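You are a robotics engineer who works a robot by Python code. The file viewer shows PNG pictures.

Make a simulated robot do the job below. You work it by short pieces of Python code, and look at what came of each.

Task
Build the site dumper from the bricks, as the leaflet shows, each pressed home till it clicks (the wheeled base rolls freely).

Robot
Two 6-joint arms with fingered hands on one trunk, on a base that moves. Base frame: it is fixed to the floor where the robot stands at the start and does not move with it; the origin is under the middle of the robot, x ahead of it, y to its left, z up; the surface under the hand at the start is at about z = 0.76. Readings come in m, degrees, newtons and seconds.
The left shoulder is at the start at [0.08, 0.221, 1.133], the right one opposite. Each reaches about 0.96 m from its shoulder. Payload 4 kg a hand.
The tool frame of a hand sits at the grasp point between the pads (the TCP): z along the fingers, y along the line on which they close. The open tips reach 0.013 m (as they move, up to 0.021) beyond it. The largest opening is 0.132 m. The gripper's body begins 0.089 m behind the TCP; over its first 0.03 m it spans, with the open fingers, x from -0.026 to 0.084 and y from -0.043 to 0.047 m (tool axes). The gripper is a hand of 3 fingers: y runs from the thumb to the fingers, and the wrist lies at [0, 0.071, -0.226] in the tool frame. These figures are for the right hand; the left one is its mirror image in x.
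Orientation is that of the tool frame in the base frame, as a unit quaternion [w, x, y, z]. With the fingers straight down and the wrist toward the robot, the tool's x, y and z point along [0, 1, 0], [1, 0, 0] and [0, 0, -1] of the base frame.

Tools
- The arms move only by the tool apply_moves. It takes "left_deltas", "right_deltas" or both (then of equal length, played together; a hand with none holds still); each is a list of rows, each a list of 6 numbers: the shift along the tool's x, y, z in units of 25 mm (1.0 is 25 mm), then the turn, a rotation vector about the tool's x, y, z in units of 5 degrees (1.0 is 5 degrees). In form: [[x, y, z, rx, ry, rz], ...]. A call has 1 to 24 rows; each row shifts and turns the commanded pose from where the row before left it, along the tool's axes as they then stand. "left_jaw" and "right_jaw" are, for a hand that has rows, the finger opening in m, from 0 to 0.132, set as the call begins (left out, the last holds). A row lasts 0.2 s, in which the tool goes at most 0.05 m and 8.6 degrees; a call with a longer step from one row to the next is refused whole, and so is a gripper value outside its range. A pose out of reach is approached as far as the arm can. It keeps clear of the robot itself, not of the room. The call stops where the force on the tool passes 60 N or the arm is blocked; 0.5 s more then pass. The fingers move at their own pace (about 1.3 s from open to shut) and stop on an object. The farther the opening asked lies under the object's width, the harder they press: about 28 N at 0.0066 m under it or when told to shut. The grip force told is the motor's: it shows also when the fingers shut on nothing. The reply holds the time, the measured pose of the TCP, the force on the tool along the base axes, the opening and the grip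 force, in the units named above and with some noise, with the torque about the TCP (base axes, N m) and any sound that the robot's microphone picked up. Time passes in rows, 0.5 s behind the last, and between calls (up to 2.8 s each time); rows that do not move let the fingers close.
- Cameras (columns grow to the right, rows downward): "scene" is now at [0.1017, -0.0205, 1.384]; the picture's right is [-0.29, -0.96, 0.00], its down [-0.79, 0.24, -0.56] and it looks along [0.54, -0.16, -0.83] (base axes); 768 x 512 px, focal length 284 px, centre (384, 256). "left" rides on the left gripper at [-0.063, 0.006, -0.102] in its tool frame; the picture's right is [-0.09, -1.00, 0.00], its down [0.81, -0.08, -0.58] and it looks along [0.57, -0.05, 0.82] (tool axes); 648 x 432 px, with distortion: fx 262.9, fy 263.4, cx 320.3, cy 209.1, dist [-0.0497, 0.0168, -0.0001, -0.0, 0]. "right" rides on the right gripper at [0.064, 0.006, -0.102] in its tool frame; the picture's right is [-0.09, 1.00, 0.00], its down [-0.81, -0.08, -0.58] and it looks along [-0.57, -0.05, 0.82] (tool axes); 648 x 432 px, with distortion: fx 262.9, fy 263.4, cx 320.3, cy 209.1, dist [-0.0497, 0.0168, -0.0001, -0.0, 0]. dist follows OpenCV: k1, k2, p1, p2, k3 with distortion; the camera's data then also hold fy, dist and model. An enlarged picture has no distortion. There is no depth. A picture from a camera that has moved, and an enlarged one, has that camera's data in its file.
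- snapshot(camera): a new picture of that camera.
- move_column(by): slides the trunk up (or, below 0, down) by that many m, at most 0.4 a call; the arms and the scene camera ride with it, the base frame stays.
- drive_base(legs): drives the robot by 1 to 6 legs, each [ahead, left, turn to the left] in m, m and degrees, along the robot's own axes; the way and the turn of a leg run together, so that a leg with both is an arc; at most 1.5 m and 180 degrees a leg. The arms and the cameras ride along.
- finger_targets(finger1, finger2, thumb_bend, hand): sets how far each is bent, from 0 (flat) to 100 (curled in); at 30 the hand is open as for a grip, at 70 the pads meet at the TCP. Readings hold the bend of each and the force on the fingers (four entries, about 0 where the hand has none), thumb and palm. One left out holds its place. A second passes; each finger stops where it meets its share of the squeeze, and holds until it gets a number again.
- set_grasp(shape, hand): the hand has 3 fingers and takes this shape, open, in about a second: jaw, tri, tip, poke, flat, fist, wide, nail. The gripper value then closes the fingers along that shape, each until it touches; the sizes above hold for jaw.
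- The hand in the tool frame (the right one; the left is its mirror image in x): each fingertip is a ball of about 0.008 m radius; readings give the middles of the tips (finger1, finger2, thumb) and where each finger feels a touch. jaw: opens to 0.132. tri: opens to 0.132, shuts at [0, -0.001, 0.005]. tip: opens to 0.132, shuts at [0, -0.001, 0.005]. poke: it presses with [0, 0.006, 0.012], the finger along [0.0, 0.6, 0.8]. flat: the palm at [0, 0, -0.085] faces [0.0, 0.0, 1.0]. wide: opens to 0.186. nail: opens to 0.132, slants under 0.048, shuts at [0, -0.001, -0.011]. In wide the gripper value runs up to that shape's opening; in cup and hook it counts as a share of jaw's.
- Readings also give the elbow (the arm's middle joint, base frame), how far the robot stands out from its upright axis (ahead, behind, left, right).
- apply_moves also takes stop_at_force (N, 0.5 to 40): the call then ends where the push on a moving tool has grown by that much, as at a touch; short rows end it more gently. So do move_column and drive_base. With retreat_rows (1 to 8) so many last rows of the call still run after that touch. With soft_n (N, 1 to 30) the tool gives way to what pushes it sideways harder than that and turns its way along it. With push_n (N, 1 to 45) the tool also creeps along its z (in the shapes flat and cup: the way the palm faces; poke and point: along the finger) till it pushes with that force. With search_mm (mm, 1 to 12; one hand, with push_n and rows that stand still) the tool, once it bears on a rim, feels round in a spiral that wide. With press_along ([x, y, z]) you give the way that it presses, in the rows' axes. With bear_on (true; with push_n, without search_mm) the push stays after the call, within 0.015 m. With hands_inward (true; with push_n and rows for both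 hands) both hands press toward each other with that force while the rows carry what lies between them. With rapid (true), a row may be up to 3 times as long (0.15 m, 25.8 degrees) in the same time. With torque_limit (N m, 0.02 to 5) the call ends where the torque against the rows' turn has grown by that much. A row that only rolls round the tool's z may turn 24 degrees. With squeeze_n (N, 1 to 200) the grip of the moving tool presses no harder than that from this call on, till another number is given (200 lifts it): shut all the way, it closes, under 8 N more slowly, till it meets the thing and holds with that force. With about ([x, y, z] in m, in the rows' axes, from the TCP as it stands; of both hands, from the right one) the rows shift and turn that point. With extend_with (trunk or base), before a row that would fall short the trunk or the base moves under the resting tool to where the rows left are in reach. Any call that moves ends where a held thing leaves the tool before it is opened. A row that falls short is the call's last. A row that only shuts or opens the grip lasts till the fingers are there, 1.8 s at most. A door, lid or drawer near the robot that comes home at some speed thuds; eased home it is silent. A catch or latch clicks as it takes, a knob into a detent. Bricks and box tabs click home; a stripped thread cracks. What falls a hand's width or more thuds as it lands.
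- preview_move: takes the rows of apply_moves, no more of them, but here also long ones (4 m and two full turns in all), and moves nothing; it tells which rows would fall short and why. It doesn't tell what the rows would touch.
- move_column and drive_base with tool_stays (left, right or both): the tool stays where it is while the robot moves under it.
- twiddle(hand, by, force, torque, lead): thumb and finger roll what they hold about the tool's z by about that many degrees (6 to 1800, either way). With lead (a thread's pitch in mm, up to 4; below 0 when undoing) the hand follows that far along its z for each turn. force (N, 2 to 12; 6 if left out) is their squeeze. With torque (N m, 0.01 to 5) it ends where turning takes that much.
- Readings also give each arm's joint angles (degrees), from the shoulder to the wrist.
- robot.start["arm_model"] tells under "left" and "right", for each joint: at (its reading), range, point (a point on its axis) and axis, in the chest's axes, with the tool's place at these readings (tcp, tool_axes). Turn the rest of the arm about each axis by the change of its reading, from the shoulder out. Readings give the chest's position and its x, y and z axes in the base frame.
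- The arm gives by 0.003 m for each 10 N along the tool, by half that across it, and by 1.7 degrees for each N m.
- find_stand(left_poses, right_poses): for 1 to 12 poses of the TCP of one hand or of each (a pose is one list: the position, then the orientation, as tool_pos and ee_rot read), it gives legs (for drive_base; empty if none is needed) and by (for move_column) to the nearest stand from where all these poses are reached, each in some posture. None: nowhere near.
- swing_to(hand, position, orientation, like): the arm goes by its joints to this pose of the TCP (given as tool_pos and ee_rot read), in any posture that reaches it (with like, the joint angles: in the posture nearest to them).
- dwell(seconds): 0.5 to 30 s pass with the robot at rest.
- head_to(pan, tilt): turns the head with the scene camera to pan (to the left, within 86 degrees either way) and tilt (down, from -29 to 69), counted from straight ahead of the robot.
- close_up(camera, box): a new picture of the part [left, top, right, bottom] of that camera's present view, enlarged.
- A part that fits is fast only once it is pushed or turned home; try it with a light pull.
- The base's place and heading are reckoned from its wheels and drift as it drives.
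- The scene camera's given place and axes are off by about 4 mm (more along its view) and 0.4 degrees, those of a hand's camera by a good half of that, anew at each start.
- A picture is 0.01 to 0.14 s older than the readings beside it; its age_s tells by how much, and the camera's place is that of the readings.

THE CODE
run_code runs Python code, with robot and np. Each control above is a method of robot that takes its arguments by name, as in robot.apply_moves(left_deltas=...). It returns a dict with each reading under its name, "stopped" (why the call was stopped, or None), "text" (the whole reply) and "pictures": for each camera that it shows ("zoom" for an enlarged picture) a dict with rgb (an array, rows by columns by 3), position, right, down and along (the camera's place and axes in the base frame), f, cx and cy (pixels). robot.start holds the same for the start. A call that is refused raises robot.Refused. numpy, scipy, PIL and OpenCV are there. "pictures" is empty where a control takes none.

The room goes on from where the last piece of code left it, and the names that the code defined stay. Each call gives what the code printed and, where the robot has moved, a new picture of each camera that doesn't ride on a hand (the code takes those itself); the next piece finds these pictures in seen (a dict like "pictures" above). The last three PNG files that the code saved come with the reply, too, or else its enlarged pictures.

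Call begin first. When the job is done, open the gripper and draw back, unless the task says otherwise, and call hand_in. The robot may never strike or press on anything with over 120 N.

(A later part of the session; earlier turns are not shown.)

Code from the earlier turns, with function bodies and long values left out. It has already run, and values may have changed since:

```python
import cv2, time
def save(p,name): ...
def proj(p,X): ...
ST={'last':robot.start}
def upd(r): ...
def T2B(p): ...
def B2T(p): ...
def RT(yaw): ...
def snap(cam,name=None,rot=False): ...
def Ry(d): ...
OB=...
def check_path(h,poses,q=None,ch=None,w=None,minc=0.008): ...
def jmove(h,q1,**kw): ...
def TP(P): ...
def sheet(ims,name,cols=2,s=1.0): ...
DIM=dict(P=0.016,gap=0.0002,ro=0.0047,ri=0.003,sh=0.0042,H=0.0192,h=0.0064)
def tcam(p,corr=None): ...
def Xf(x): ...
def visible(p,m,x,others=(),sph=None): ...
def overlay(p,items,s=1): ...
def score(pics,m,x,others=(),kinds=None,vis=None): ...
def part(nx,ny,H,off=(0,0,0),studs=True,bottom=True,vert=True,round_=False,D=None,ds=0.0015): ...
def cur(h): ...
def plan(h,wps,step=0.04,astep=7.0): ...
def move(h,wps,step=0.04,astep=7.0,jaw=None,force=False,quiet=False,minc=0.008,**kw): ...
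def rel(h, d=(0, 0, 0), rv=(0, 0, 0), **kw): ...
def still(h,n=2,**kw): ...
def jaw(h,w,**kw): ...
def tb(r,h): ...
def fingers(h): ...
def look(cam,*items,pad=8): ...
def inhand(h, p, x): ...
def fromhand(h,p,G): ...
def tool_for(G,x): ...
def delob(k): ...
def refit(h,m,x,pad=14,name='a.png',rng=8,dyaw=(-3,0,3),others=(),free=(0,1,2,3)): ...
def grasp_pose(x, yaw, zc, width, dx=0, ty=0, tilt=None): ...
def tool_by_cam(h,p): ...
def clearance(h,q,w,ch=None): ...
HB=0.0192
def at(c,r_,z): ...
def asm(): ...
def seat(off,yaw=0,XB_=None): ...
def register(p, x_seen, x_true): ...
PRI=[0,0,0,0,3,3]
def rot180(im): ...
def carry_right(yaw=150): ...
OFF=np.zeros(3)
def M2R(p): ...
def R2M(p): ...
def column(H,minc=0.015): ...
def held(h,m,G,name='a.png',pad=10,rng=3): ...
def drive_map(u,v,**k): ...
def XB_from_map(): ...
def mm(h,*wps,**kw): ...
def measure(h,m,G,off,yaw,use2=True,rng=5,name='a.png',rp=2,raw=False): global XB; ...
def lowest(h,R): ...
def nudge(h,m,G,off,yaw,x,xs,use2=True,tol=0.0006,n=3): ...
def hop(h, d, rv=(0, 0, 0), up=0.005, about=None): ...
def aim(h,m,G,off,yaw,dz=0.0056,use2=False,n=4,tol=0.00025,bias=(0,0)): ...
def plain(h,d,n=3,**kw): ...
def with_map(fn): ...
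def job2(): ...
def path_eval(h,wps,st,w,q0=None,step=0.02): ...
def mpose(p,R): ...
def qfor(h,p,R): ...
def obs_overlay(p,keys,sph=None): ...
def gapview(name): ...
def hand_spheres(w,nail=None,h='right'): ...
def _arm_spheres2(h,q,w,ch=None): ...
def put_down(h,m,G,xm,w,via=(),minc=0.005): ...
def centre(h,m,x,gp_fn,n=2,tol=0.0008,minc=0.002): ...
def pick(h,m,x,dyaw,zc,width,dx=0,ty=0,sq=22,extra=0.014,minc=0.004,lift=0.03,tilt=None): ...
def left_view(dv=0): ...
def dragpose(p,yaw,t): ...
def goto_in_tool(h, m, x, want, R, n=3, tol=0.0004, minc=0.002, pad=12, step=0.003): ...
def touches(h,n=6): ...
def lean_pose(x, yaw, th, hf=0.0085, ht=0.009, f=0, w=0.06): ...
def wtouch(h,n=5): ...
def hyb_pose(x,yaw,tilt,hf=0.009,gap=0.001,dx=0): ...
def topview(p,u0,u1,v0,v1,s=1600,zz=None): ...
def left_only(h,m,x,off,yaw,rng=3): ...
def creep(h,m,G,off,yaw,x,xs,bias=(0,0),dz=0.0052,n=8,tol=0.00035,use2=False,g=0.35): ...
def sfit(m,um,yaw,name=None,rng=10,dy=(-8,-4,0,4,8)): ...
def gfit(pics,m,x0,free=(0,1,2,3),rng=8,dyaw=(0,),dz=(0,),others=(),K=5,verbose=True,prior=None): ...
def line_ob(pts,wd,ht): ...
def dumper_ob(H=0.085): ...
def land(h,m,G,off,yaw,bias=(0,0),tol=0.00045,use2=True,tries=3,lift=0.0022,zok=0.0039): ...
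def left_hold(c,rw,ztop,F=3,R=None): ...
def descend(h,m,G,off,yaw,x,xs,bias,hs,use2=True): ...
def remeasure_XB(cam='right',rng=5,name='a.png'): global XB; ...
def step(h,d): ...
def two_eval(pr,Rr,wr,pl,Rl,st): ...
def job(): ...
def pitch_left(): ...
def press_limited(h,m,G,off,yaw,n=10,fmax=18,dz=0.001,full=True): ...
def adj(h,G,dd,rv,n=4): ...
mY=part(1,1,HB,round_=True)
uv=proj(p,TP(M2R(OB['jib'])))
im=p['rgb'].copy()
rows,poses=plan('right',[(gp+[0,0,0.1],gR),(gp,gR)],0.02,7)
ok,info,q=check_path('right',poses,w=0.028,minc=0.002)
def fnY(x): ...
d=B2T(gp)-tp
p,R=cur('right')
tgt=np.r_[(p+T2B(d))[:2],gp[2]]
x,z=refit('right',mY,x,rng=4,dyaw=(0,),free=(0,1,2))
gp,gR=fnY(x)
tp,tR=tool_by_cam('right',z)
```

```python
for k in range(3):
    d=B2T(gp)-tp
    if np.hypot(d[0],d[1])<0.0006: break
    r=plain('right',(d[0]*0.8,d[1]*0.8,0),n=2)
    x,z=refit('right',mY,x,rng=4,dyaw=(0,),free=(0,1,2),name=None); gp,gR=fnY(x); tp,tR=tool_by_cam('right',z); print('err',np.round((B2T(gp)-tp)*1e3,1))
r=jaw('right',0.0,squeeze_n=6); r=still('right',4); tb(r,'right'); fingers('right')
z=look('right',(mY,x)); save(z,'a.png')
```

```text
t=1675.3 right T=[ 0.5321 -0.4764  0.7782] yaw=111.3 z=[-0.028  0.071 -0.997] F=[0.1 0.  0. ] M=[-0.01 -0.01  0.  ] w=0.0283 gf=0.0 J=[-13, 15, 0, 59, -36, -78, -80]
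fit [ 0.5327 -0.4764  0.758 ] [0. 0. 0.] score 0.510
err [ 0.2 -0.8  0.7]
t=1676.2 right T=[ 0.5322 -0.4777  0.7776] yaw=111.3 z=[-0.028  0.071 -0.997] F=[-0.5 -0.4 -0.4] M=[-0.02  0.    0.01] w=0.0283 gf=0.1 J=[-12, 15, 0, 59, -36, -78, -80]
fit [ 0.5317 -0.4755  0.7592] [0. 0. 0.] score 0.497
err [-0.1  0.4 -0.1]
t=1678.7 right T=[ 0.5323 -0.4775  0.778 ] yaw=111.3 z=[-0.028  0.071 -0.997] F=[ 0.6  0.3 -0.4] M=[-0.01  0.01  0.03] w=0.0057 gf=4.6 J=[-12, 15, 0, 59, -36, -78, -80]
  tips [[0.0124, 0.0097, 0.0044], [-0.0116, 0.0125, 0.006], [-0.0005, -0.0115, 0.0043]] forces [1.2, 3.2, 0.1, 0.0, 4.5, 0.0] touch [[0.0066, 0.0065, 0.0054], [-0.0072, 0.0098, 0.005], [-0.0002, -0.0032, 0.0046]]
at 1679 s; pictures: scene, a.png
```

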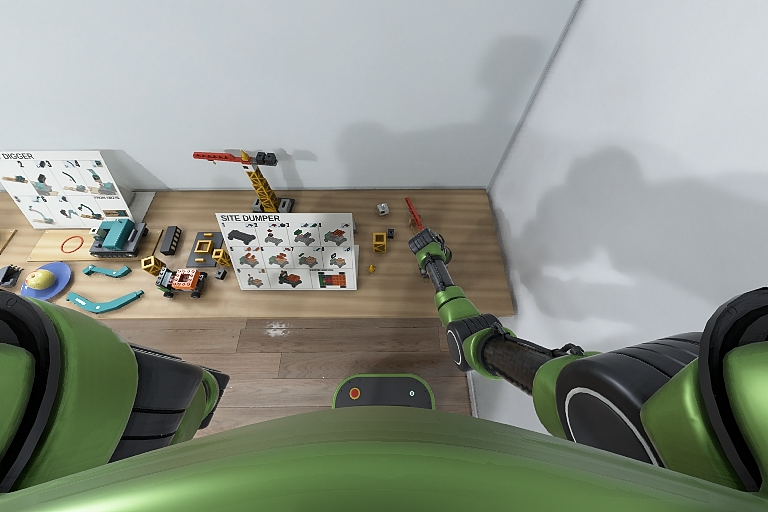

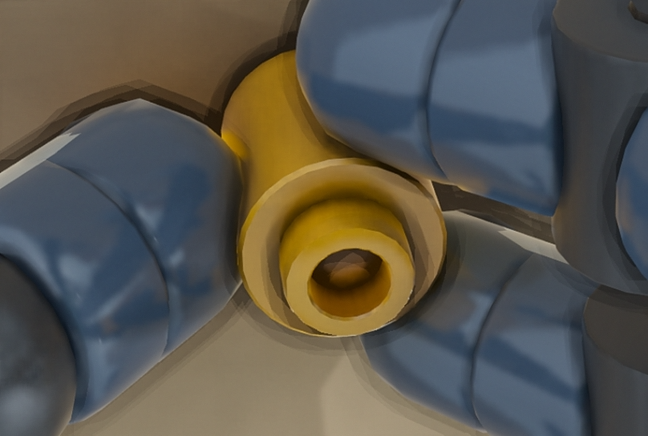

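```python
def cylfit(z,m,x0,tilts=(-8,0,8),rng=5):
    best=None
    for a in tilts:
        for b in tilts:
            xx=x0.copy(); xx[4]+=a; xx[5]+=b
            xx=gfit([z],m,xx,free=(0,1,2,4,5),rng=rng,K=2,verbose=False); s=score([z],m,xx)
            if best is None or s>best[0]: best=(s,xx)
    print('cyl',best[1],best[0]); return best[1]
xq=cylfit(z,mY,x); G=inhand('right',z,xq); print(G[0],G[1][:,2])
save(dict(rgb=overlay(z,[(mY,xq)])),'a.png')
```

```text
cyl [ 0.5305 -0.4742  0.76    0.     -1.8062  0.0674] 0.5596615629214966
[0.0007 0.0027 0.0188] [-0.0121  0.1053 -0.9944]
at 1679 s; pictures: a.png
```

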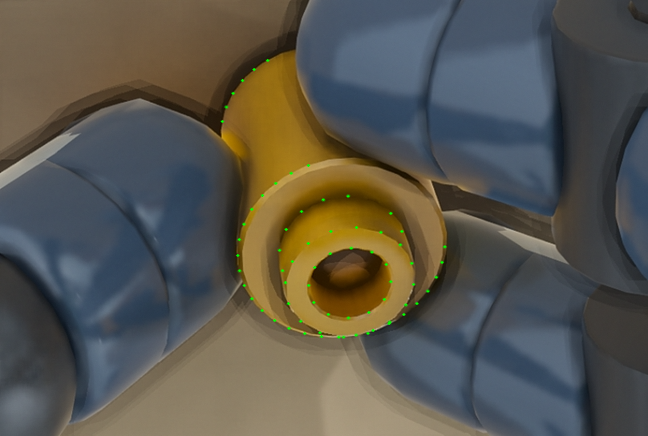

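```python
for s in (9,13):
    r=jaw('right',0.0,squeeze_n=s); r=still('right',4); tb(r,'right'); fingers('right')
    z=look('right',(mY,xq)); xq=gfit([z],mY,fromhand('right',z,G),free=(0,1,2,4,5),rng=4,K=3); G=inhand('right',z,xq); print(G[0],G[1][:,2])
save(dict(rgb=overlay(z,[(mY,xq)])),'a.png')
```

```text
t=1679.9 right T=[ 0.5323 -0.4775  0.778 ] yaw=111.3 z=[-0.028  0.071 -0.997] F=[-0.5  0.1 -1.1] M=[ 0.01  0.03 -0.02] w=0.0063 gf=6.4 J=[-12, 15, 0, 59, -36, -78, -80]
  tips [[0.0119, 0.0088, 0.0042], [-0.0116, 0.0125, 0.006], [-0.0004, -0.0115, 0.003]] forces [1.3, 4.4, 0.1, 0.1, 5.5, 0.0] touch [[0.0075, 0.0069, 0.0038], [-0.0074, 0.0091, 0.0047], [-0.0003, -0.004, 0.0038]]
fit [ 0.53   -0.4741  0.7603] [-0.   -2.6   1.31] score 0.556
[0.0012 0.003  0.0184] [-0.0373  0.1102 -0.9932]
t=1681.3 right T=[ 0.5323 -0.4775  0.778 ] yaw=111.3 z=[-0.028  0.071 -0.997] F=[ 0.2 -0.5 -0.5] M=[ 0.01 -0.01 -0.03] w=0.0056 gf=9.3 J=[-12, 15, 0, 59, -36, -78, -80]
  tips [[0.0119, 0.0078, 0.0045], [-0.0126, 0.0122, 0.0052], [0.0001, -0.0103, 0.0034]] forces [2.3, 6.0, 0.0, 0.1, 7.7, 0.0] touch [[0.0065, 0.0061, 0.0063], [-0.0071, 0.0094, 0.0053], [0.0001, -0.0041, 0.0041]]
fit [ 0.5303 -0.4739  0.7602] [ 0.   -2.12  0.6 ] score 0.561
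[0.0009 0.003  0.0186] [-0.0227  0.107  -0.994 ]
at 1681 s; pictures: scene, a.png
```

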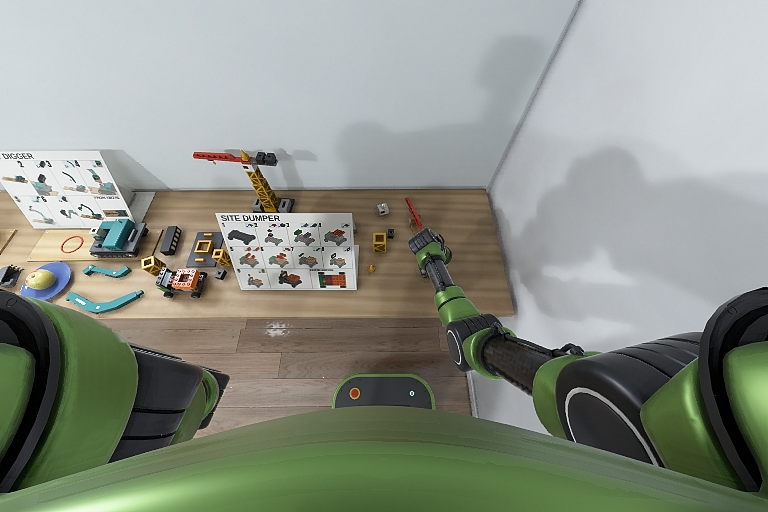

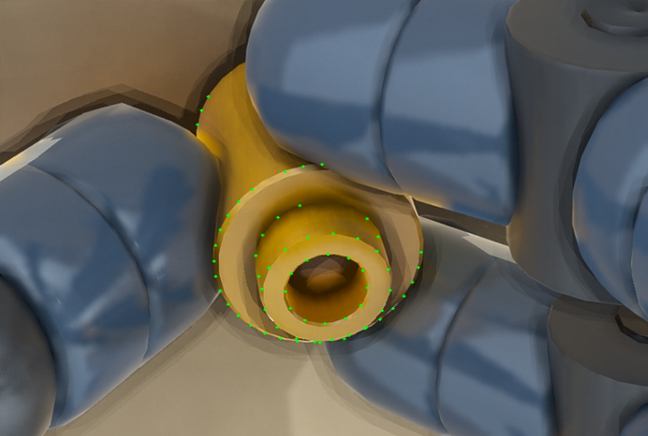

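```python
r=upd(robot.dwell(seconds=3)); tb(r,'right'); fingers('right')
r=rel('right',(0,0,0.01),step=0.004,minc=0.002); r=still('right',1); fingers('right')
z=look('right',(mY,xq)); xq=gfit([z],mY,fromhand('right',z,G),free=(0,1,2,4,5),rng=4,K=3); G=inhand('right',z,xq); print(G[0],G[1][:,2])
save(dict(rgb=overlay(z,[(mY,xq)])),'a.png')
```

```text
t=1684.3 right T=[ 0.5323 -0.4775  0.778 ] yaw=111.3 z=[-0.028  0.071 -0.997] F=[-0.1 -0.2 -0.1] M=[0.   0.03 0.04] w=0.0052 gf=9.5 J=[-12, 15, 0, 59, -36, -78, -80]
  tips [[0.0126, 0.008, 0.0046], [-0.0124, 0.0105, 0.0055], [0.0001, -0.0103, 0.0034]] forces [1.7, 6.4, 0.0, 0.1, 7.7, 0.1] touch [[0.0068, 0.0056, 0.0054], [-0.0077, 0.0077, 0.0047], [-0.0003, -0.0038, 0.0037]]
t=1685.3 right T=[ 0.533  -0.4776  0.7883] yaw=111.3 z=[-0.026  0.071 -0.997] F=[-0.2  0.2  0.1] M=[ 0.01  0.01 -0.01] w=0.0053 gf=8.9 J=[-12, 14, 0, 62, -36, -80, -81]
  tips [[0.0126, 0.008, 0.0046], [-0.0124, 0.0105, 0.0055], [0.0001, -0.0103, 0.0034]] forces [1.8, 6.5, 0.0, 0.0, 7.9, 0.0] touch [[0.0074, 0.0057, 0.0047], [-0.0066, 0.0081, 0.0052], [0.0001, -0.0049, 0.0045]]
fit [ 0.5306 -0.4736  0.7701] [ 0.06 -1.08 -0.46] score 0.564
[0.0008 0.003  0.0186] [ 0.0008  0.099  -0.9951]
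at 1686 s; pictures: scene, a.png
```

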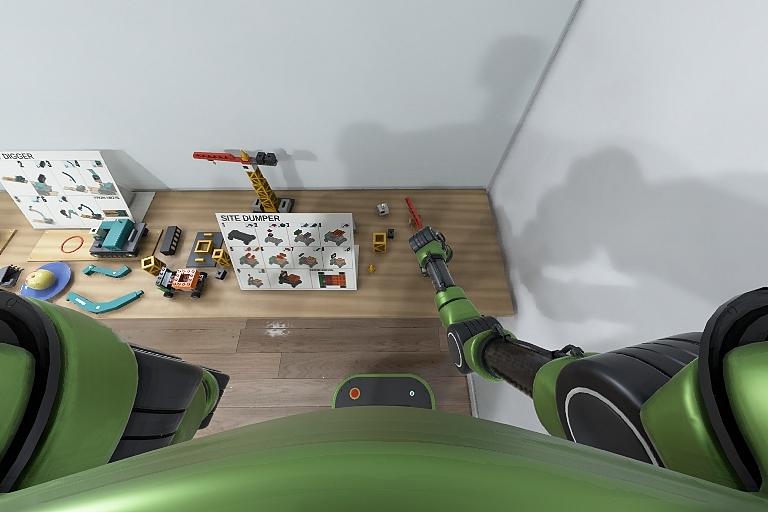

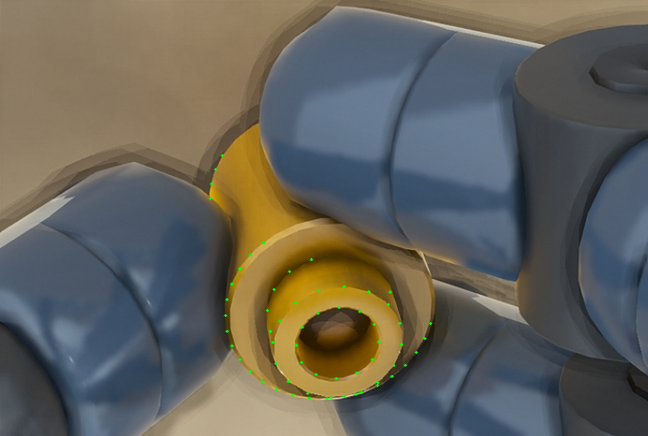

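```python
for k in range(3):
    r=upd(robot.dwell(seconds=8)); tb(r,'right'); fingers('right')
    z=look('right',(mY,xq)); xq=gfit([z],mY,fromhand('right',z,G),free=(0,1,2,4,5),rng=4,K=3); G=inhand('right',z,xq); print(G[0],G[1][:,2])
save(dict(rgb=overlay(z,[(mY,xq)])),'a.png')
```

```text
t=1693.6 right T=[ 0.5329 -0.4777  0.7883] yaw=111.3 z=[-0.028  0.071 -0.997] F=[-0.5 -0.4  0.4] M=[-0.05 -0.02  0.  ] w=0.0057 gf=9.3 J=[-12, 14, 0, 62, -36, -80, -81]
  tips [[0.0117, 0.0081, 0.0043], [-0.0124, 0.0105, 0.0055], [0.0001, -0.0103, 0.0034]] forces [2.3, 6.3, 0.0, 0.0, 8.0, 0.0] touch [[0.0075, 0.0065, 0.0046], [-0.0073, 0.0087, 0.0045], [0.0006, -0.006, 0.004]]
fit [ 0.5304 -0.4738  0.7703] [0.07 0.19 0.6 ] score 0.578
[0.001  0.003  0.0182] [-0.0084  0.0719 -0.9974]
t=1701.6 right T=[ 0.5329 -0.4777  0.7883] yaw=111.3 z=[-0.028  0.071 -0.997] F=[-0.5  0.7  0.2] M=[-0.   -0.02 -0.02] w=0.006 gf=9.4 J=[-12, 14, 0, 62, -36, -80, -81]
  tips [[0.0117, 0.0081, 0.0043], [-0.0124, 0.0105, 0.0055], [0.0001, -0.0103, 0.0034]] forces [1.8, 6.5, 0.0, 0.1, 7.7, 0.0] touch [[0.0073, 0.0062, 0.0043], [-0.0071, 0.0089, 0.0056], [-0.0001, -0.0042, 0.0038]]
fit [ 0.5304 -0.4737  0.7703] [0.07 0.23 0.46] score 0.581
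[0.001  0.003  0.0182] [-0.0058  0.072  -0.9974]
t=1709.6 right T=[ 0.5329 -0.4777  0.7883] yaw=111.3 z=[-0.028  0.071 -0.997] F=[ 0.  -0.1  0.3] M=[ 0.01  0.04 -0.02] w=0.0045 gf=9.1 J=[-12, 14, 0, 62, -36, -80, -81]
  tips [[0.0119, 0.0088, 0.0052], [-0.0124, 0.0105, 0.0055], [0.0001, -0.0103, 0.0034]] forces [2.0, 6.9, 0.0, 0.1, 8.1, 0.1] touch [[0.0069, 0.0057, 0.0047], [-0.0071, 0.0077, 0.0052], [-0.0002, -0.0036, 0.004]]
fit [ 0.5304 -0.4731  0.77  ] [ 0.07  0.54 -0.37] score 0.572
[0.0008 0.0036 0.0185] [ 0.0095  0.0723 -0.9973]
at 1710 s; pictures: scene, a.png
```

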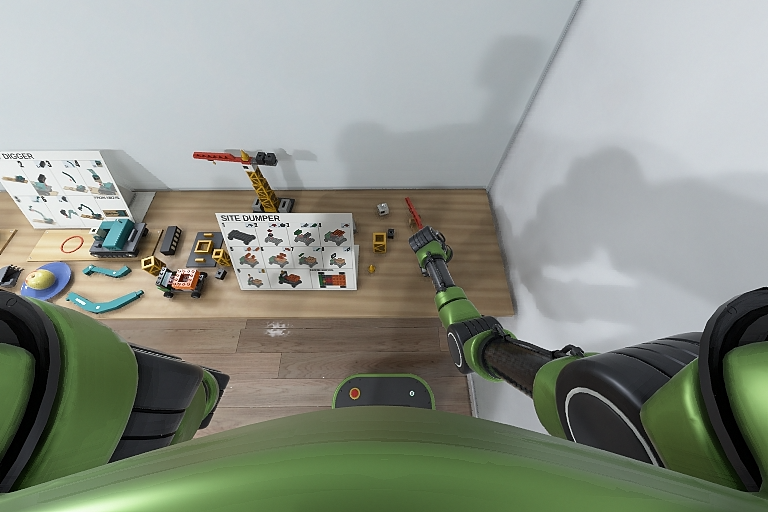

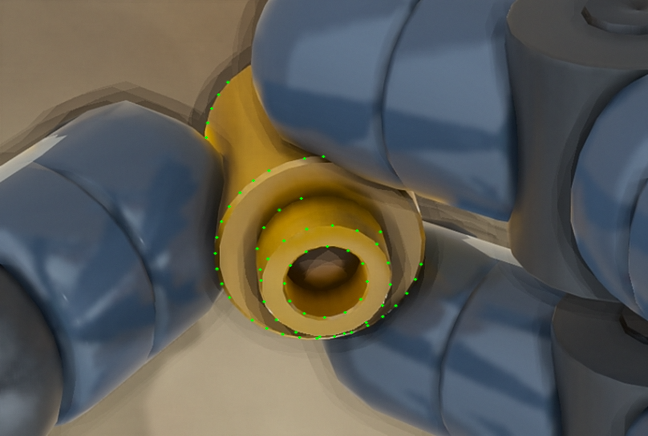

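```python
r=rel('right',(0,0,0.10),step=0.02,minc=0.002)
r=mm('right',(0.38,-0.55,1.0,130),(0.35,-0.53,1.10,155)); fingers('right')
r=column(1.54)
r=carry_right(160); fingers('right')
r=drive_map(-0.15,0.315); fingers('right')
r=column(1.50)
XB=XB_from_map(); print(XB)
z=look('right',(mY,fromhand('right',dict(snap('right'),cam='right'),G))); xq=gfit([z],mY,fromhand('right',z,G),free=(0,1,2,4,5),rng=4,K=3); G=inhand('right',z,xq); print(G[0],G[1][:,2])
save(dict(rgb=overlay(z,[(mY,xq)])),'a.png')
```

```text
t=1711.2 right T=[ 0.5312 -0.4789  0.8893] yaw=111.3 z=[-0.026  0.071 -0.997] F=[-0.5 -0.2  0. ] M=[-0.01 -0.01  0.  ] w=0.0045 gf=9.1 J=[-12, 11, 0, 84, -36, -94, -92]
t=1713.6 right T=[ 0.4572 -0.4393  1.1022] yaw=164.7 z=[ 0.006 -0.003 -1.   ] F=[-0.   0.1  0.1] M=[-0.02  0.    0.  ] w=0.0042 gf=8.7 J=[-22, 5, 0, 128, -29, -102, -147]
  tips [[0.0119, 0.0088, 0.0052], [-0.0124, 0.0105, 0.0049], [0.0002, -0.0104, 0.0036]] forces [3.2, 7.2, 0.0, 0.1, 7.5, 0.0] touch [[0.0073, 0.006, 0.0051], [-0.0069, 0.008, 0.0055], [-0.0004, -0.004, 0.005]]
chest 1.5384 None
t=1715.8 right T=[ 0.4459 -0.5219  1.1403] yaw=160.2 z=[ 0.004  0.001 -1.   ] F=[-0.6 -0.4 -0.4] M=[0.02 0.05 0.  ] w=0.0042 gf=8.7 J=[-10, -2, 0, 134, -25, -99, -151]
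  tips [[0.0119, 0.0088, 0.0052], [-0.0124, 0.0105, 0.0049], [0.0002, -0.0104, 0.0036]] forces [3.1, 7.2, 0.1, 0.0, 7.6, 0.0] touch [[0.0068, 0.0065, 0.0054], [-0.0075, 0.0078, 0.0051], [0.0001, -0.0035, 0.0039]]
stand (array([-0.1835,  0.3291]), 11.5) None
localize [36.6  98.3  10.38] inliers 105 of 158
 map stand [-0.1517  0.3426]
  tips [[0.0119, 0.0088, 0.0052], [-0.0124, 0.0105, 0.0049], [0.0002, -0.0104, 0.0036]] forces [3.2, 7.2, 0.1, 0.1, 7.6, 0.0] touch [[0.0076, 0.0058, 0.0049], [-0.0069, 0.0081, 0.0044], [-0.0008, -0.0039, 0.004]]
chest 1.5005 None
[  0.3315   0.3923   0.7911 279.5739   0.       0.    ]
fit [0.2856 0.2183 1.0844] [50.56 -1.71 -5.22] score 0.594
[0.0006 0.0035 0.0188] [ 0.0019  0.0915 -0.9958]
at 1721 s; pictures: scene, a.png
```

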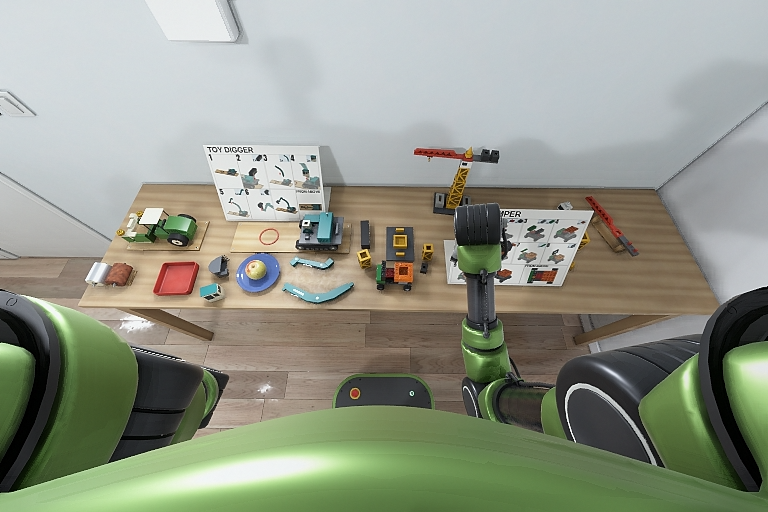

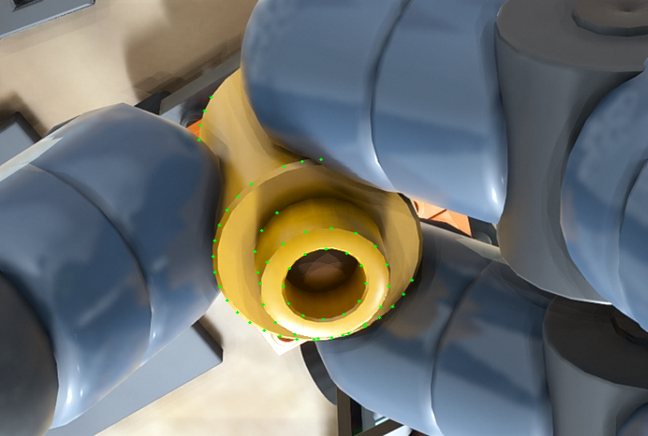

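```python
def canon(G):
    up=G[1][:,2]; X=np.array([-1.,0,0]); X=X-up*(X@up); X/=np.linalg.norm(X); return (G[0],np.c_[X,np.cross(up,X),up])
G=canon(G)
r=mm('right',(0.33,0.23,1.06,150))
q=qfor('right',(0.366,0.29,1.02),RT(270)); print(q)
r=jmove('right',q); r=still('right'); fingers('right')
G,xq,z=held('right',mY,G,'b.png'); G=canon(G)
remeasure_XB('right',rng=12,name='c.png')
oY=at(1,1,HB+0.0384); yY=-90
xs=seat(oY,yY); p,R=tool_for(G,xs); print(R2M(B2T(p)),R)
```

```text
t=1722.7 right T=[0.3108 0.3034 1.0591] yaw=160.2 z=[-0.003  0.    -1.   ] F=[ 0.4 -0.4  0.3] M=[-0.02  0.01 -0.02] w=0.0046 gf=10.3 J=[-21, 3, 0, 121, -31, -96, -138]
[ -11.3297   12.2542    0.      101.4845   39.6926 -100.3676  114.7781]
t=1734.5 right T=[0.3342 0.3708 1.0178] yaw=280.3 z=[ 0.004 -0.001 -1.   ] F=[0.4 0.8 0.8] M=[0.   0.   0.03] w=0.0055 gf=13.3 J=[-11, 12, 0, 102, 39, -100, 115]
  tips [[0.012, 0.0075, 0.0042], [-0.0117, 0.0109, 0.005], [0.0001, -0.0096, 0.0033]] forces [7.9, 12.2, 0.0, 0.0, 10.6, 0.1] touch [[0.0071, 0.0057, 0.006], [-0.0065, 0.0084, 0.0039], [-0.0001, -0.0031, 0.0043]]
fit [0.334  0.3683 0.9991] [-172.51    4.97    3.66] score 0.572
 in hand [-0.0001  0.0035  0.0187] up [ 0.052  0.1   -0.994] X [-0.997 -0.047 -0.057]
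fit [0.3348 0.3954 0.791 ] [279.47   0.26   0.03] score 0.535
XBmap [  0.3701   0.3146   0.791  269.0958   0.       0.    ]
[0.362  0.3597 0.867 ] [[ 0.9925 -0.1149  0.0411]
 [-0.1103 -0.9888 -0.1007]
 [ 0.0522  0.0955 -0.9941]]
at 1735 s; pictures: scene, b.png, c.png
```

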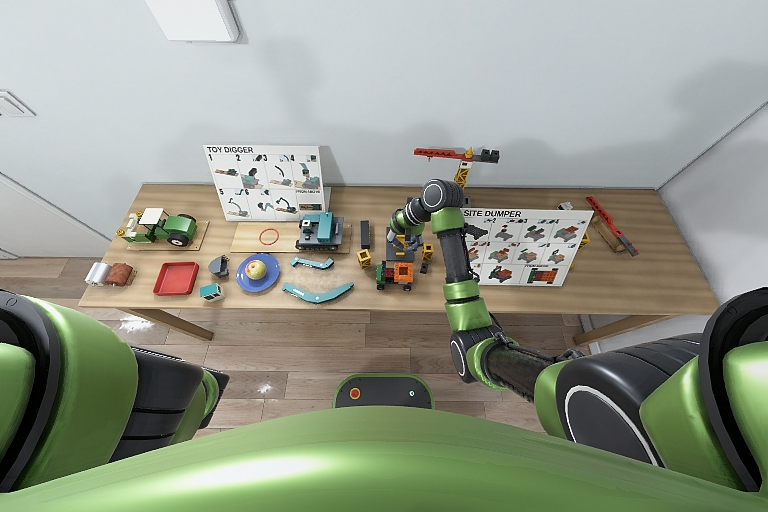

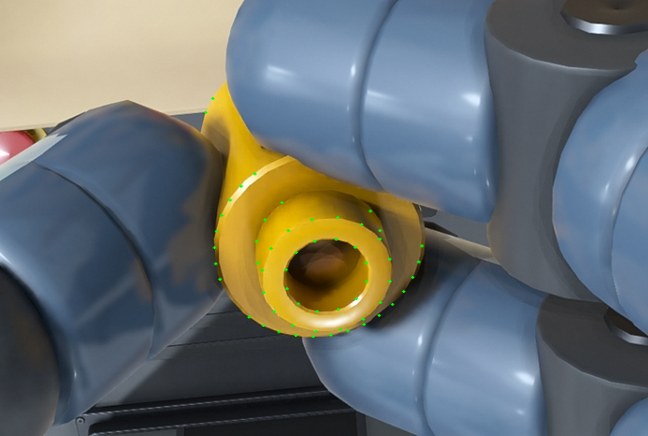

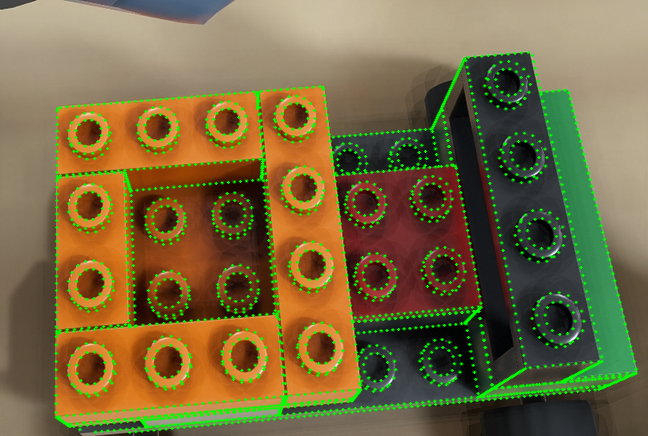

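```python
delob('dumper')
G=canon((np.array([0.0005,0.0035,0.0187]),np.c_[[-1,0,0],[0,1,0],np.array([0.01,0.095,-0.995])/np.linalg.norm([0.01,0.095,-0.995])]))
xs=seat(oY,yY); p,R=tool_for(G,xs)
r=move('right',[(p+[0,0,0.08],R),(p+[0,0,0.03],R)],step=0.015); r=still('right')
ST['d2']=np.zeros(6)
r=mm('left',(0.22,0.78,1.05,RT(252)@Ry(10)),(0.28,0.57,0.94,RT(220)@Ry(22)),(0.29,0.50,0.88,RT(215)@Ry(25))); r=still('left')
G,x,xs,zp=measure('right',mY,G,oY,yY,rng=8); G=canon(G)
snap('left','l.png',True); fingers('right')
```

```text
t=1737.7 right T=[0.3206 0.4378 0.8968] yaw=279.3 z=[ 0.025 -0.083 -0.996] F=[ 0.4  0.9 -0.1] M=[ 0.03 -0.02  0.01] w=0.0049 gf=12.7 J=[-22, 13, 0, 81, 32, -79, 112]
t=1743.3 left T=[0.2224 0.5635 0.8797] yaw=225.6 z=[ 0.301 -0.298 -0.906] F=[ 0.   0.7 -0.6] M=[0.01 0.01 0.01] w=0.1316 gf=0.0 J=[-7, -19, 0, 107, -15, -44, -123]
fit [0.3357 0.3933 0.7926] [279.42   0.23   0.21] score 0.536
 one view : d mm [-0.21  1.57 28.8 ] rot [ 0.84  2.59 -0.11] score 0.576
fit [0.3351 0.3935 0.7915] [279.78   0.2    0.35] score 0.501
 two views: d mm [ 0.88  2.   30.83] rot [ -0.07   3.22 -38.09]
  tips [[0.0116, 0.0072, 0.0038], [-0.0122, 0.0107, 0.0054], [0.0001, -0.0096, 0.0033]] forces [8.9, 12.6, 0.1, 0.0, 11.0, 0.1] touch [[0.0072, 0.0065, 0.006], [-0.0069, 0.0082, 0.0048], [-0.0003, -0.0034, 0.004]]
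at 1744 s; pictures: scene, a.png, l.png
```

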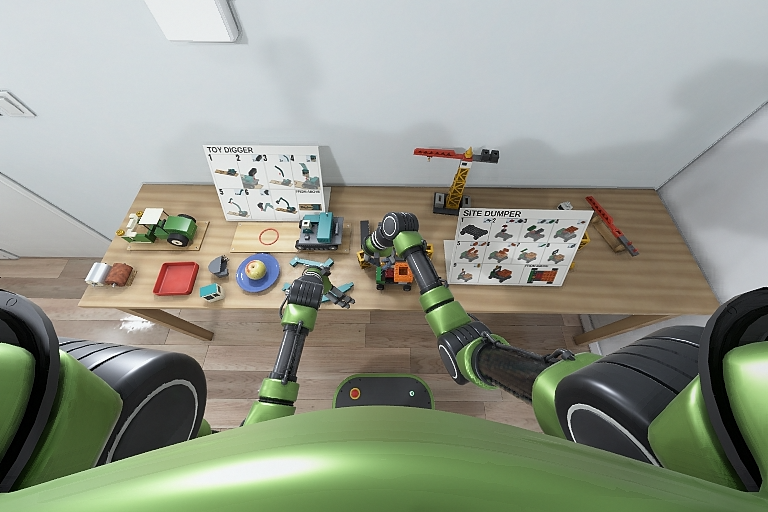

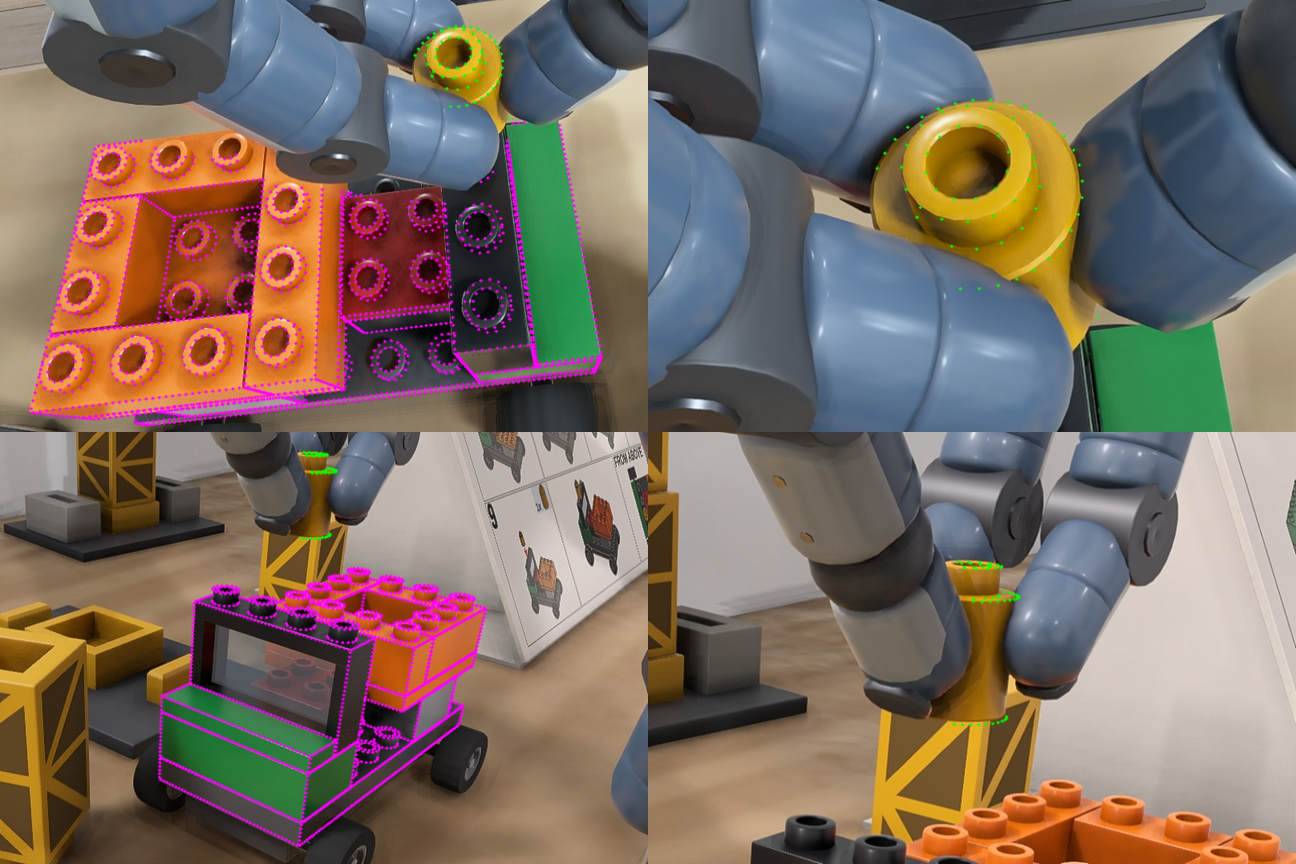

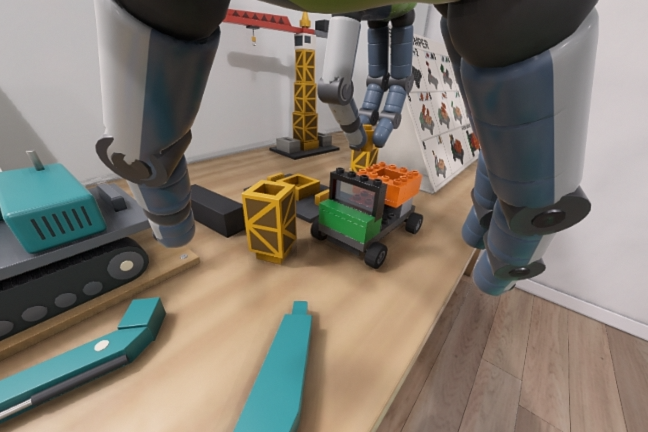

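```python
from scipy.optimize import minimize
def cyl_model(p,x,r=0.0078):
    t,R=Xf(x); o,_=tcam(p); c=R.T@(o-t); az=np.arctan2(c[1],c[0]); dist=np.hypot(c[0],c[1]); P=[];T=[];K=[]
    def ring(z,rad,k,n):
        for a in (np.arange(n)+.5)*2*np.pi/n: P.append((rad*np.cos(a),rad*np.sin(a),z));T.append((-np.sin(a),np.cos(a),0));K.append(k)
    ring(HB,r,0,72); ring(0,r,2,96); ring(HB+DIM['sh'],DIM['ro'],3,40); ring(HB+DIM['sh'],DIM['ri'],4,28); ring(HB,DIM['ro'],5,24)
    for rad,z0,z1,n in ((r,0,HB,36),(DIM['ro'],HB,HB+DIM['sh'],7)):
        for s in (-1,1):
            a=az+s*(np.arccos(rad/dist)-0.02)
            for zz in (np.arange(n)+.5)/n*(z1-z0)+z0: P.append(((rad+1e-5)*np.cos(a),(rad+1e-5)*np.sin(a),zz));T.append((0,0,1));K.append(1)
    return dict(P=np.array(P),T=np.array(T,float),K=np.array(K),box=[],cyl=mY['cyl'])
def cyl2(pics,x0,others,n=14,sig=(.6,.6,.8,1.5,1.5),seed=0):
    ms=[cyl_model(p,x0) for p in pics]; vs=[visible(p,m,x0,others) for p,m in zip(pics,ms)]
    idx=[0,1,2,4,5]; sc=np.array([1e-3,1e-3,1e-3,3,3])
    def X(y): x=x0.copy(); x[idx]+=y*sc; return x
    def f(y): x=X(y); return -sum(score([p],m,x,vis=[v])*np.sqrt(v.sum()) for p,m,v in zip(pics,ms,vs))/sum(np.sqrt(v.sum()) for v in vs)
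    rs=np.random.RandomState(seed); res=[]
    for k in range(n):
        y=np.zeros(5) if k==0 else rs.randn(5)*np.array(sig)*[1,1,1,1/3,1/3]
        if k>=n*0.7: y=res[0][1]+rs.randn(5)*0.2
        o=minimize(f,y,method='Nelder-Mead',options=dict(initial_simplex=np.r_[[y],y+0.35*np.eye(5)],xatol=0.01,fatol=1e-4,maxfev=400)); res.append((o.fun,o.x)); res.sort(key=lambda a:a[0])
    return X(res[0][1]),-res[0][0],ms
def measureY(G,name='a.png',raw=False):
    global XB
    h='right'; A=asm(); p=snap(h); p['cam']=h; x=fromhand(h,p,G)
    za=look(h,(A,XB),(mY,x),pad=6); zp=look(h,(mY,x),pad=8); x=fromhand(h,zp,G)
    XB=gfit([za],A,np.r_[XB[:4],0,0],free=range(6),rng=3,others=[(mY,x)],prior=PRI,K=3)
    zb=look('left',(A,XB),(mY,x),pad=6); zq=look('left',(mY,x),(part(1,3,0.001,off=at(1,1,HB+0.0374)),XB),pad=4)
    xb=gfit([zb],A,XB+ST.get('d2',np.zeros(6)),free=range(6),rng=5,others=[(mY,x)],prior=PRI,K=4); ST['d2']=np.r_[(xb-XB)[:4],0,0]
    zb=register(zb,xb,XB); zq=register(zq,xb,XB)
    for it in range(2): x,s,ms=cyl2([zp,zq],x,[(A,XB)],n=12 if it==0 else 5)
    xs=seat(oY,yY); up=Xf(x)[1][:,2]; ups=Xf(xs)[1][:,2]; rv=np.degrees(np.cross(ups,up)); d=x[:3]-xs[:3]
    print(' Y: d mm',np.round(d*1e3,2),'tilt',np.round(rv,2),'score %.3f'%s)
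    if name: sheet([rot180(overlay(zp,[(ms[0],x),(A,XB)])),rot180(overlay(zq,[(ms[1],x),(A,XB)])),rot180(za['rgb']),rot180(zq['rgb'])],name,2)
    return canon(inhand(h,zp,x)),d,rv
r=plain('right',(-0.0005,-0.0015,-0.018),n=8)
G,d,rv=measureY(G); print(G[0],G[1][:,2])
```

```text
t=1745.8 right T=[0.3197 0.4357 0.8804] yaw=279.3 z=[ 0.025 -0.083 -0.996] F=[-0.7 -0.4  0.3] M=[-0.03  0.02  0.03] w=0.0062 gf=12.6 J=[-22, 13, 0, 78, 32, -77, 110]
fit [0.3353 0.3934 0.7935] [279.46   0.18   0.09] score 0.519
fit [0.3351 0.3936 0.7916] [279.8    0.21   0.31] score 0.499
 Y: d mm [ 0.1  -0.83 13.88] tilt [2.13 1.46 0.  ] score 0.545
[0.0015 0.0041 0.0166] [ 0.0312  0.1301 -0.991 ]
at 1746 s; pictures: scene, a.png
```

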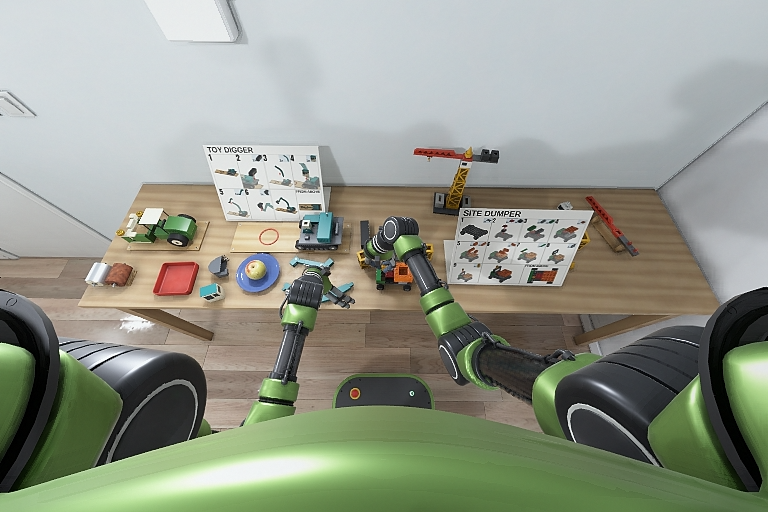

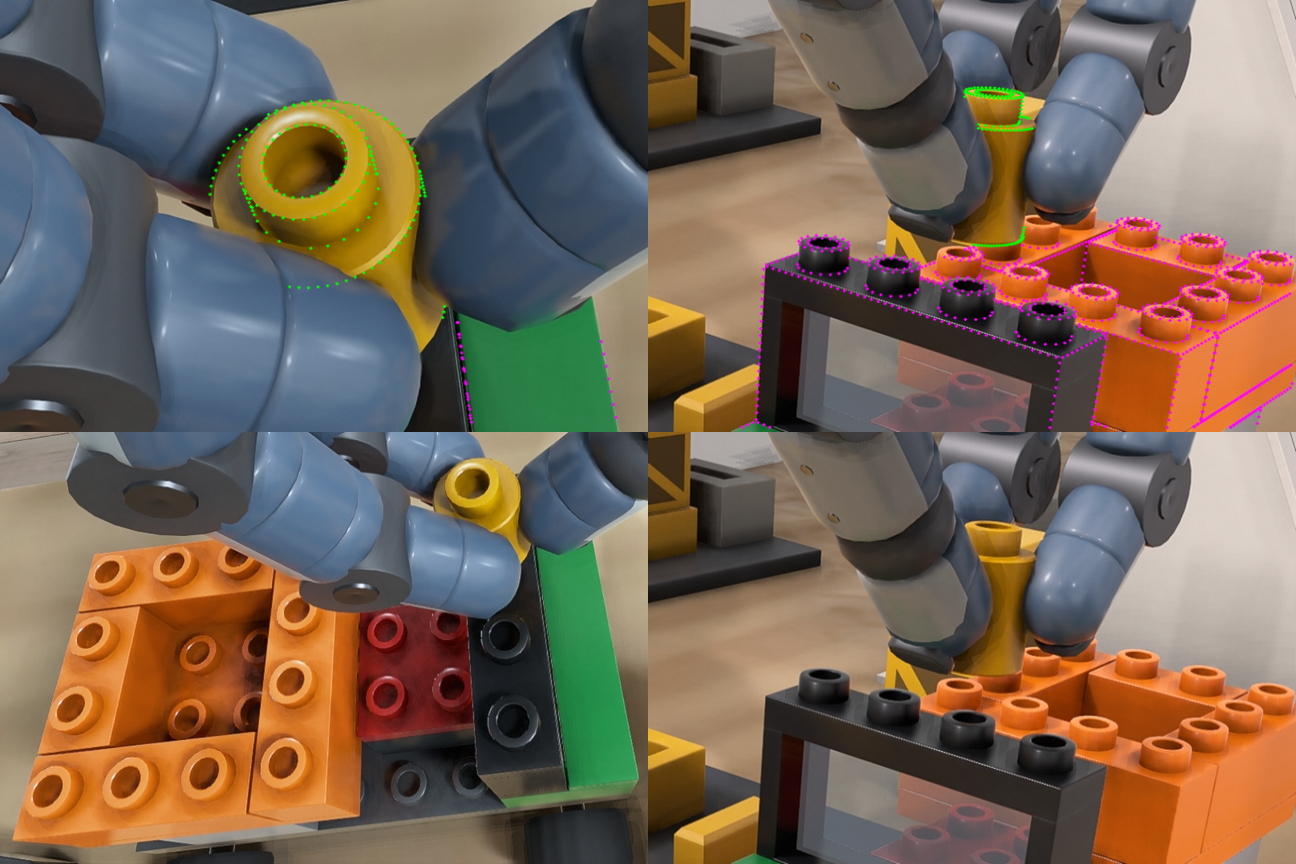

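```python
r=adj('right',G,(-d[0],-d[1]*0.8,0.007-d[2]),(-1.7,-1.3,0),n=6)
G,d,rv=measureY(G); print(G[0],G[1][:,2]); fingers('right')
```

```text
t=1747.6 right T=[0.3191 0.4354 0.8735] yaw=279.2 z=[ 0.046 -0.115 -0.992] F=[ 0.4 -0.3 -0.2] M=[-0.01 -0.    0.01] w=0.004 gf=13.0 J=[-23, 13, 0, 77, 30, -75, 111]
fit [0.3336 0.3951 0.7912] [279.44   0.47   0.12] score 0.514
fit [0.335  0.3937 0.7916] [279.82   0.21   0.32] score 0.486
 Y: d mm [ 1.   -0.25  5.17] tilt [ 0.71 -2.18 -0.02] score 0.550
[0.0022 0.004  0.0171] [-0.0117  0.1336 -0.991 ]
  tips [[0.0116, 0.0072, 0.0038], [-0.0122, 0.0107, 0.0054], [-0.0007, -0.0087, 0.0022]] forces [9.6, 11.7, 0.0, 0.0, 10.9, 0.0] touch [[0.0069, 0.0062, 0.0047], [-0.0074, 0.009, 0.0047], [-0.0003, -0.0032, 0.0036]]
at 1748 s; pictures: scene, a.png
```

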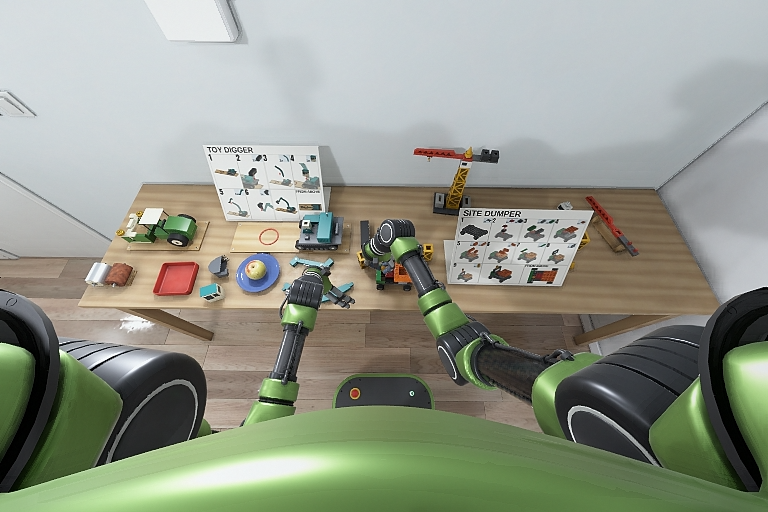

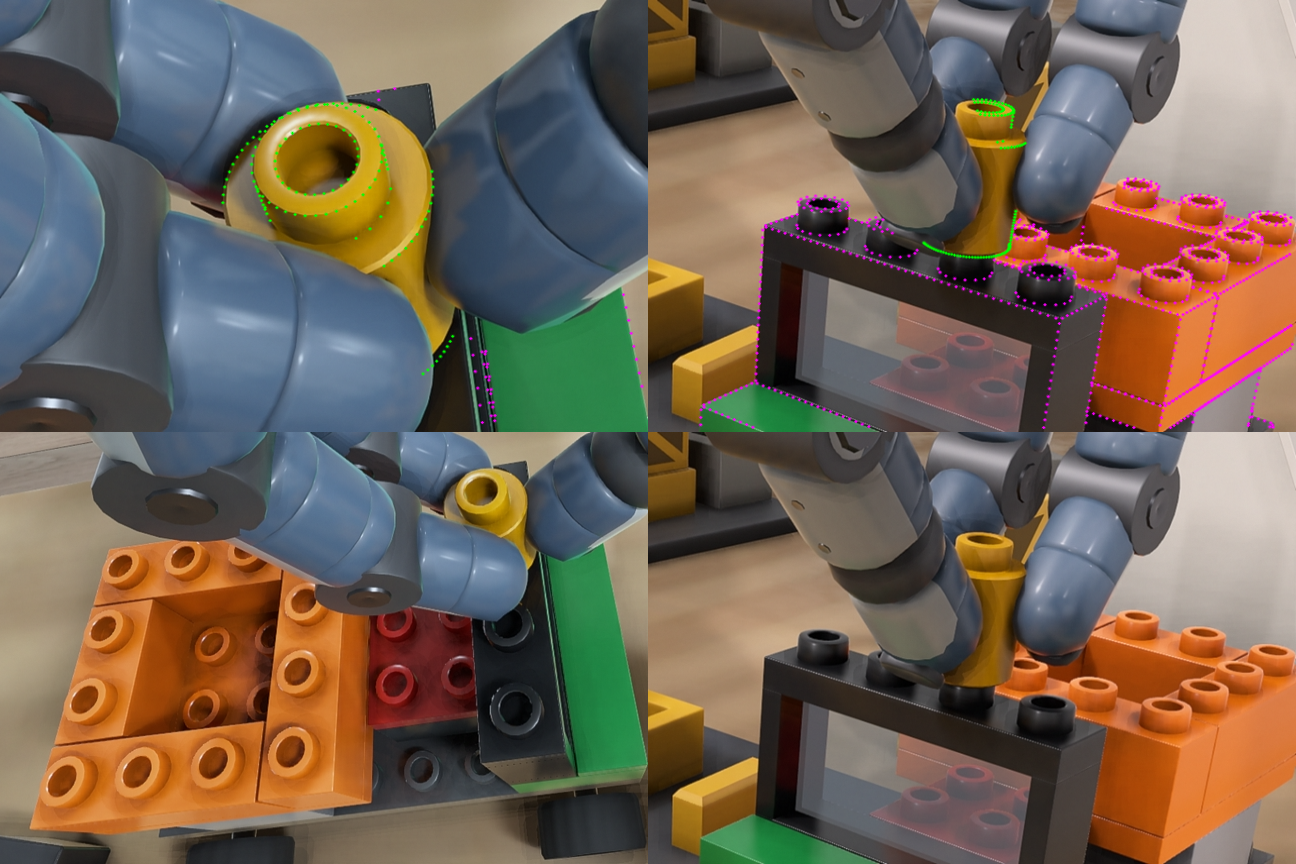

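```python
r=adj('right',G,(-0.0006,0.0001,0.0001),(0,0.8,0),n=2)
G,d,rv=measureY(G)
for k in range(5):
    if np.abs(d[:2]).max()<0.0004: break
    st=np.clip(-d[:2]*0.45,-0.0004,0.0004)
    r=plain('right',(st[0],st[1],np.clip((0.0052-d[2])*0.3,-0.0003,0.0003)),n=1)
    G,d,rv=measureY(G)
fingers('right')
```

```text
t=1748.5 right T=[0.3187 0.4356 0.8738] yaw=279.3 z=[ 0.035 -0.119 -0.992] F=[0.8 0.1 0.6] M=[0.01 0.04 0.02] w=0.004 gf=13.4 J=[-23, 13, 0, 76, 30, -75, 111]
fit [0.3347 0.3944 0.7924] [279.49   0.31   0.06] score 0.517
fit [0.335  0.3937 0.7916] [279.78   0.21   0.33] score 0.487
 Y: d mm [ 0.4  -0.47  5.49] tilt [-0.31 -1.56 -0.01] score 0.582
t=1749.2 right T=[0.3188 0.4358 0.8739] yaw=279.2 z=[ 0.035 -0.119 -0.992] F=[-0.1  0.1 -0.1] M=[-0.03  0.    0.02] w=0.004 gf=13.0 J=[-23, 13, 0, 76, 30, -75, 111]
fit [0.3347 0.3944 0.7924] [279.49   0.31   0.06] score 0.517
fit [0.3351 0.3937 0.7916] [279.8    0.22   0.28] score 0.487
 Y: d mm [ 0.48 -0.35  5.61] tilt [-0.32 -1.51 -0.01] score 0.576
t=1749.9 right T=[0.3171 0.4364 0.8721] yaw=279.2 z=[ 0.035 -0.119 -0.992] F=[ 0.2 -0.2  0.4] M=[0.01 0.01 0.02] w=0.004 gf=12.9 J=[-23, 13, 0, 76, 30, -75, 111]
fit [0.3348 0.394  0.7933] [279.47   0.45   0.11] score 0.516
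fit [0.335  0.3937 0.7917] [279.78   0.22   0.33] score 0.486
 Y: d mm [-0.6  -0.06  4.94] tilt [ 0.09 -1.39 -0.01] score 0.555
t=1750.6 right T=[0.3171 0.4364 0.872 ] yaw=279.2 z=[ 0.035 -0.119 -0.992] F=[-0.5  0.1  0. ] M=[ 0.03  0.01 -0.02] w=0.004 gf=13.1 J=[-23, 13, 0, 76, 30, -75, 111]
fit [0.335  0.394  0.7933] [279.47   0.41   0.1 ] score 0.516
fit [0.3351 0.3937 0.7916] [279.79   0.2    0.27] score 0.486
 Y: d mm [-0.78 -0.28  4.95] tilt [-0.33 -1.24 -0.01] score 0.559
t=1751.3 right T=[0.3183 0.4363 0.8726] yaw=279.3 z=[ 0.035 -0.119 -0.992] F=[-0.1 -0.4 -0.8] M=[-0.01 -0.   -0.05] w=0.004 gf=12.5 J=[-23, 13, 0, 76, 30, -75, 111]
fit [0.3329 0.3934 0.7921] [279.4    0.3    0.09] score 0.508
fit [0.3351 0.3937 0.7916] [279.82   0.23   0.27] score 0.486
 Y: d mm [0.02 0.49 5.21] tilt [ 0.3  -1.38 -0.01] score 0.568
t=1752.0 right T=[0.3184 0.4363 0.8728] yaw=279.2 z=[ 0.035 -0.119 -0.992] F=[0.2 0.7 0.1] M=[ 0.02 -0.03  0.02] w=0.004 gf=13.0 J=[-23, 13, 0, 76, 30, -75, 111]
fit [0.3327 0.3934 0.792 ] [279.39   0.29   0.08] score 0.504
fit [0.3351 0.3937 0.7916] [279.78   0.2    0.27] score 0.486
 Y: d mm [0.09 0.35 5.3 ] tilt [-0.29 -1.31 -0.01] score 0.563
  tips [[0.0116, 0.0072, 0.0038], [-0.0122, 0.0107, 0.0054], [-0.0007, -0.0087, 0.0022]] forces [9.6, 11.4, 0.0, 0.1, 10.6, 0.0] touch [[0.0064, 0.006, 0.0048], [-0.0062, 0.0092, 0.0044], [-0.0009, -0.002, 0.0035]]
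at 1752 s; pictures: scene, a.png
```

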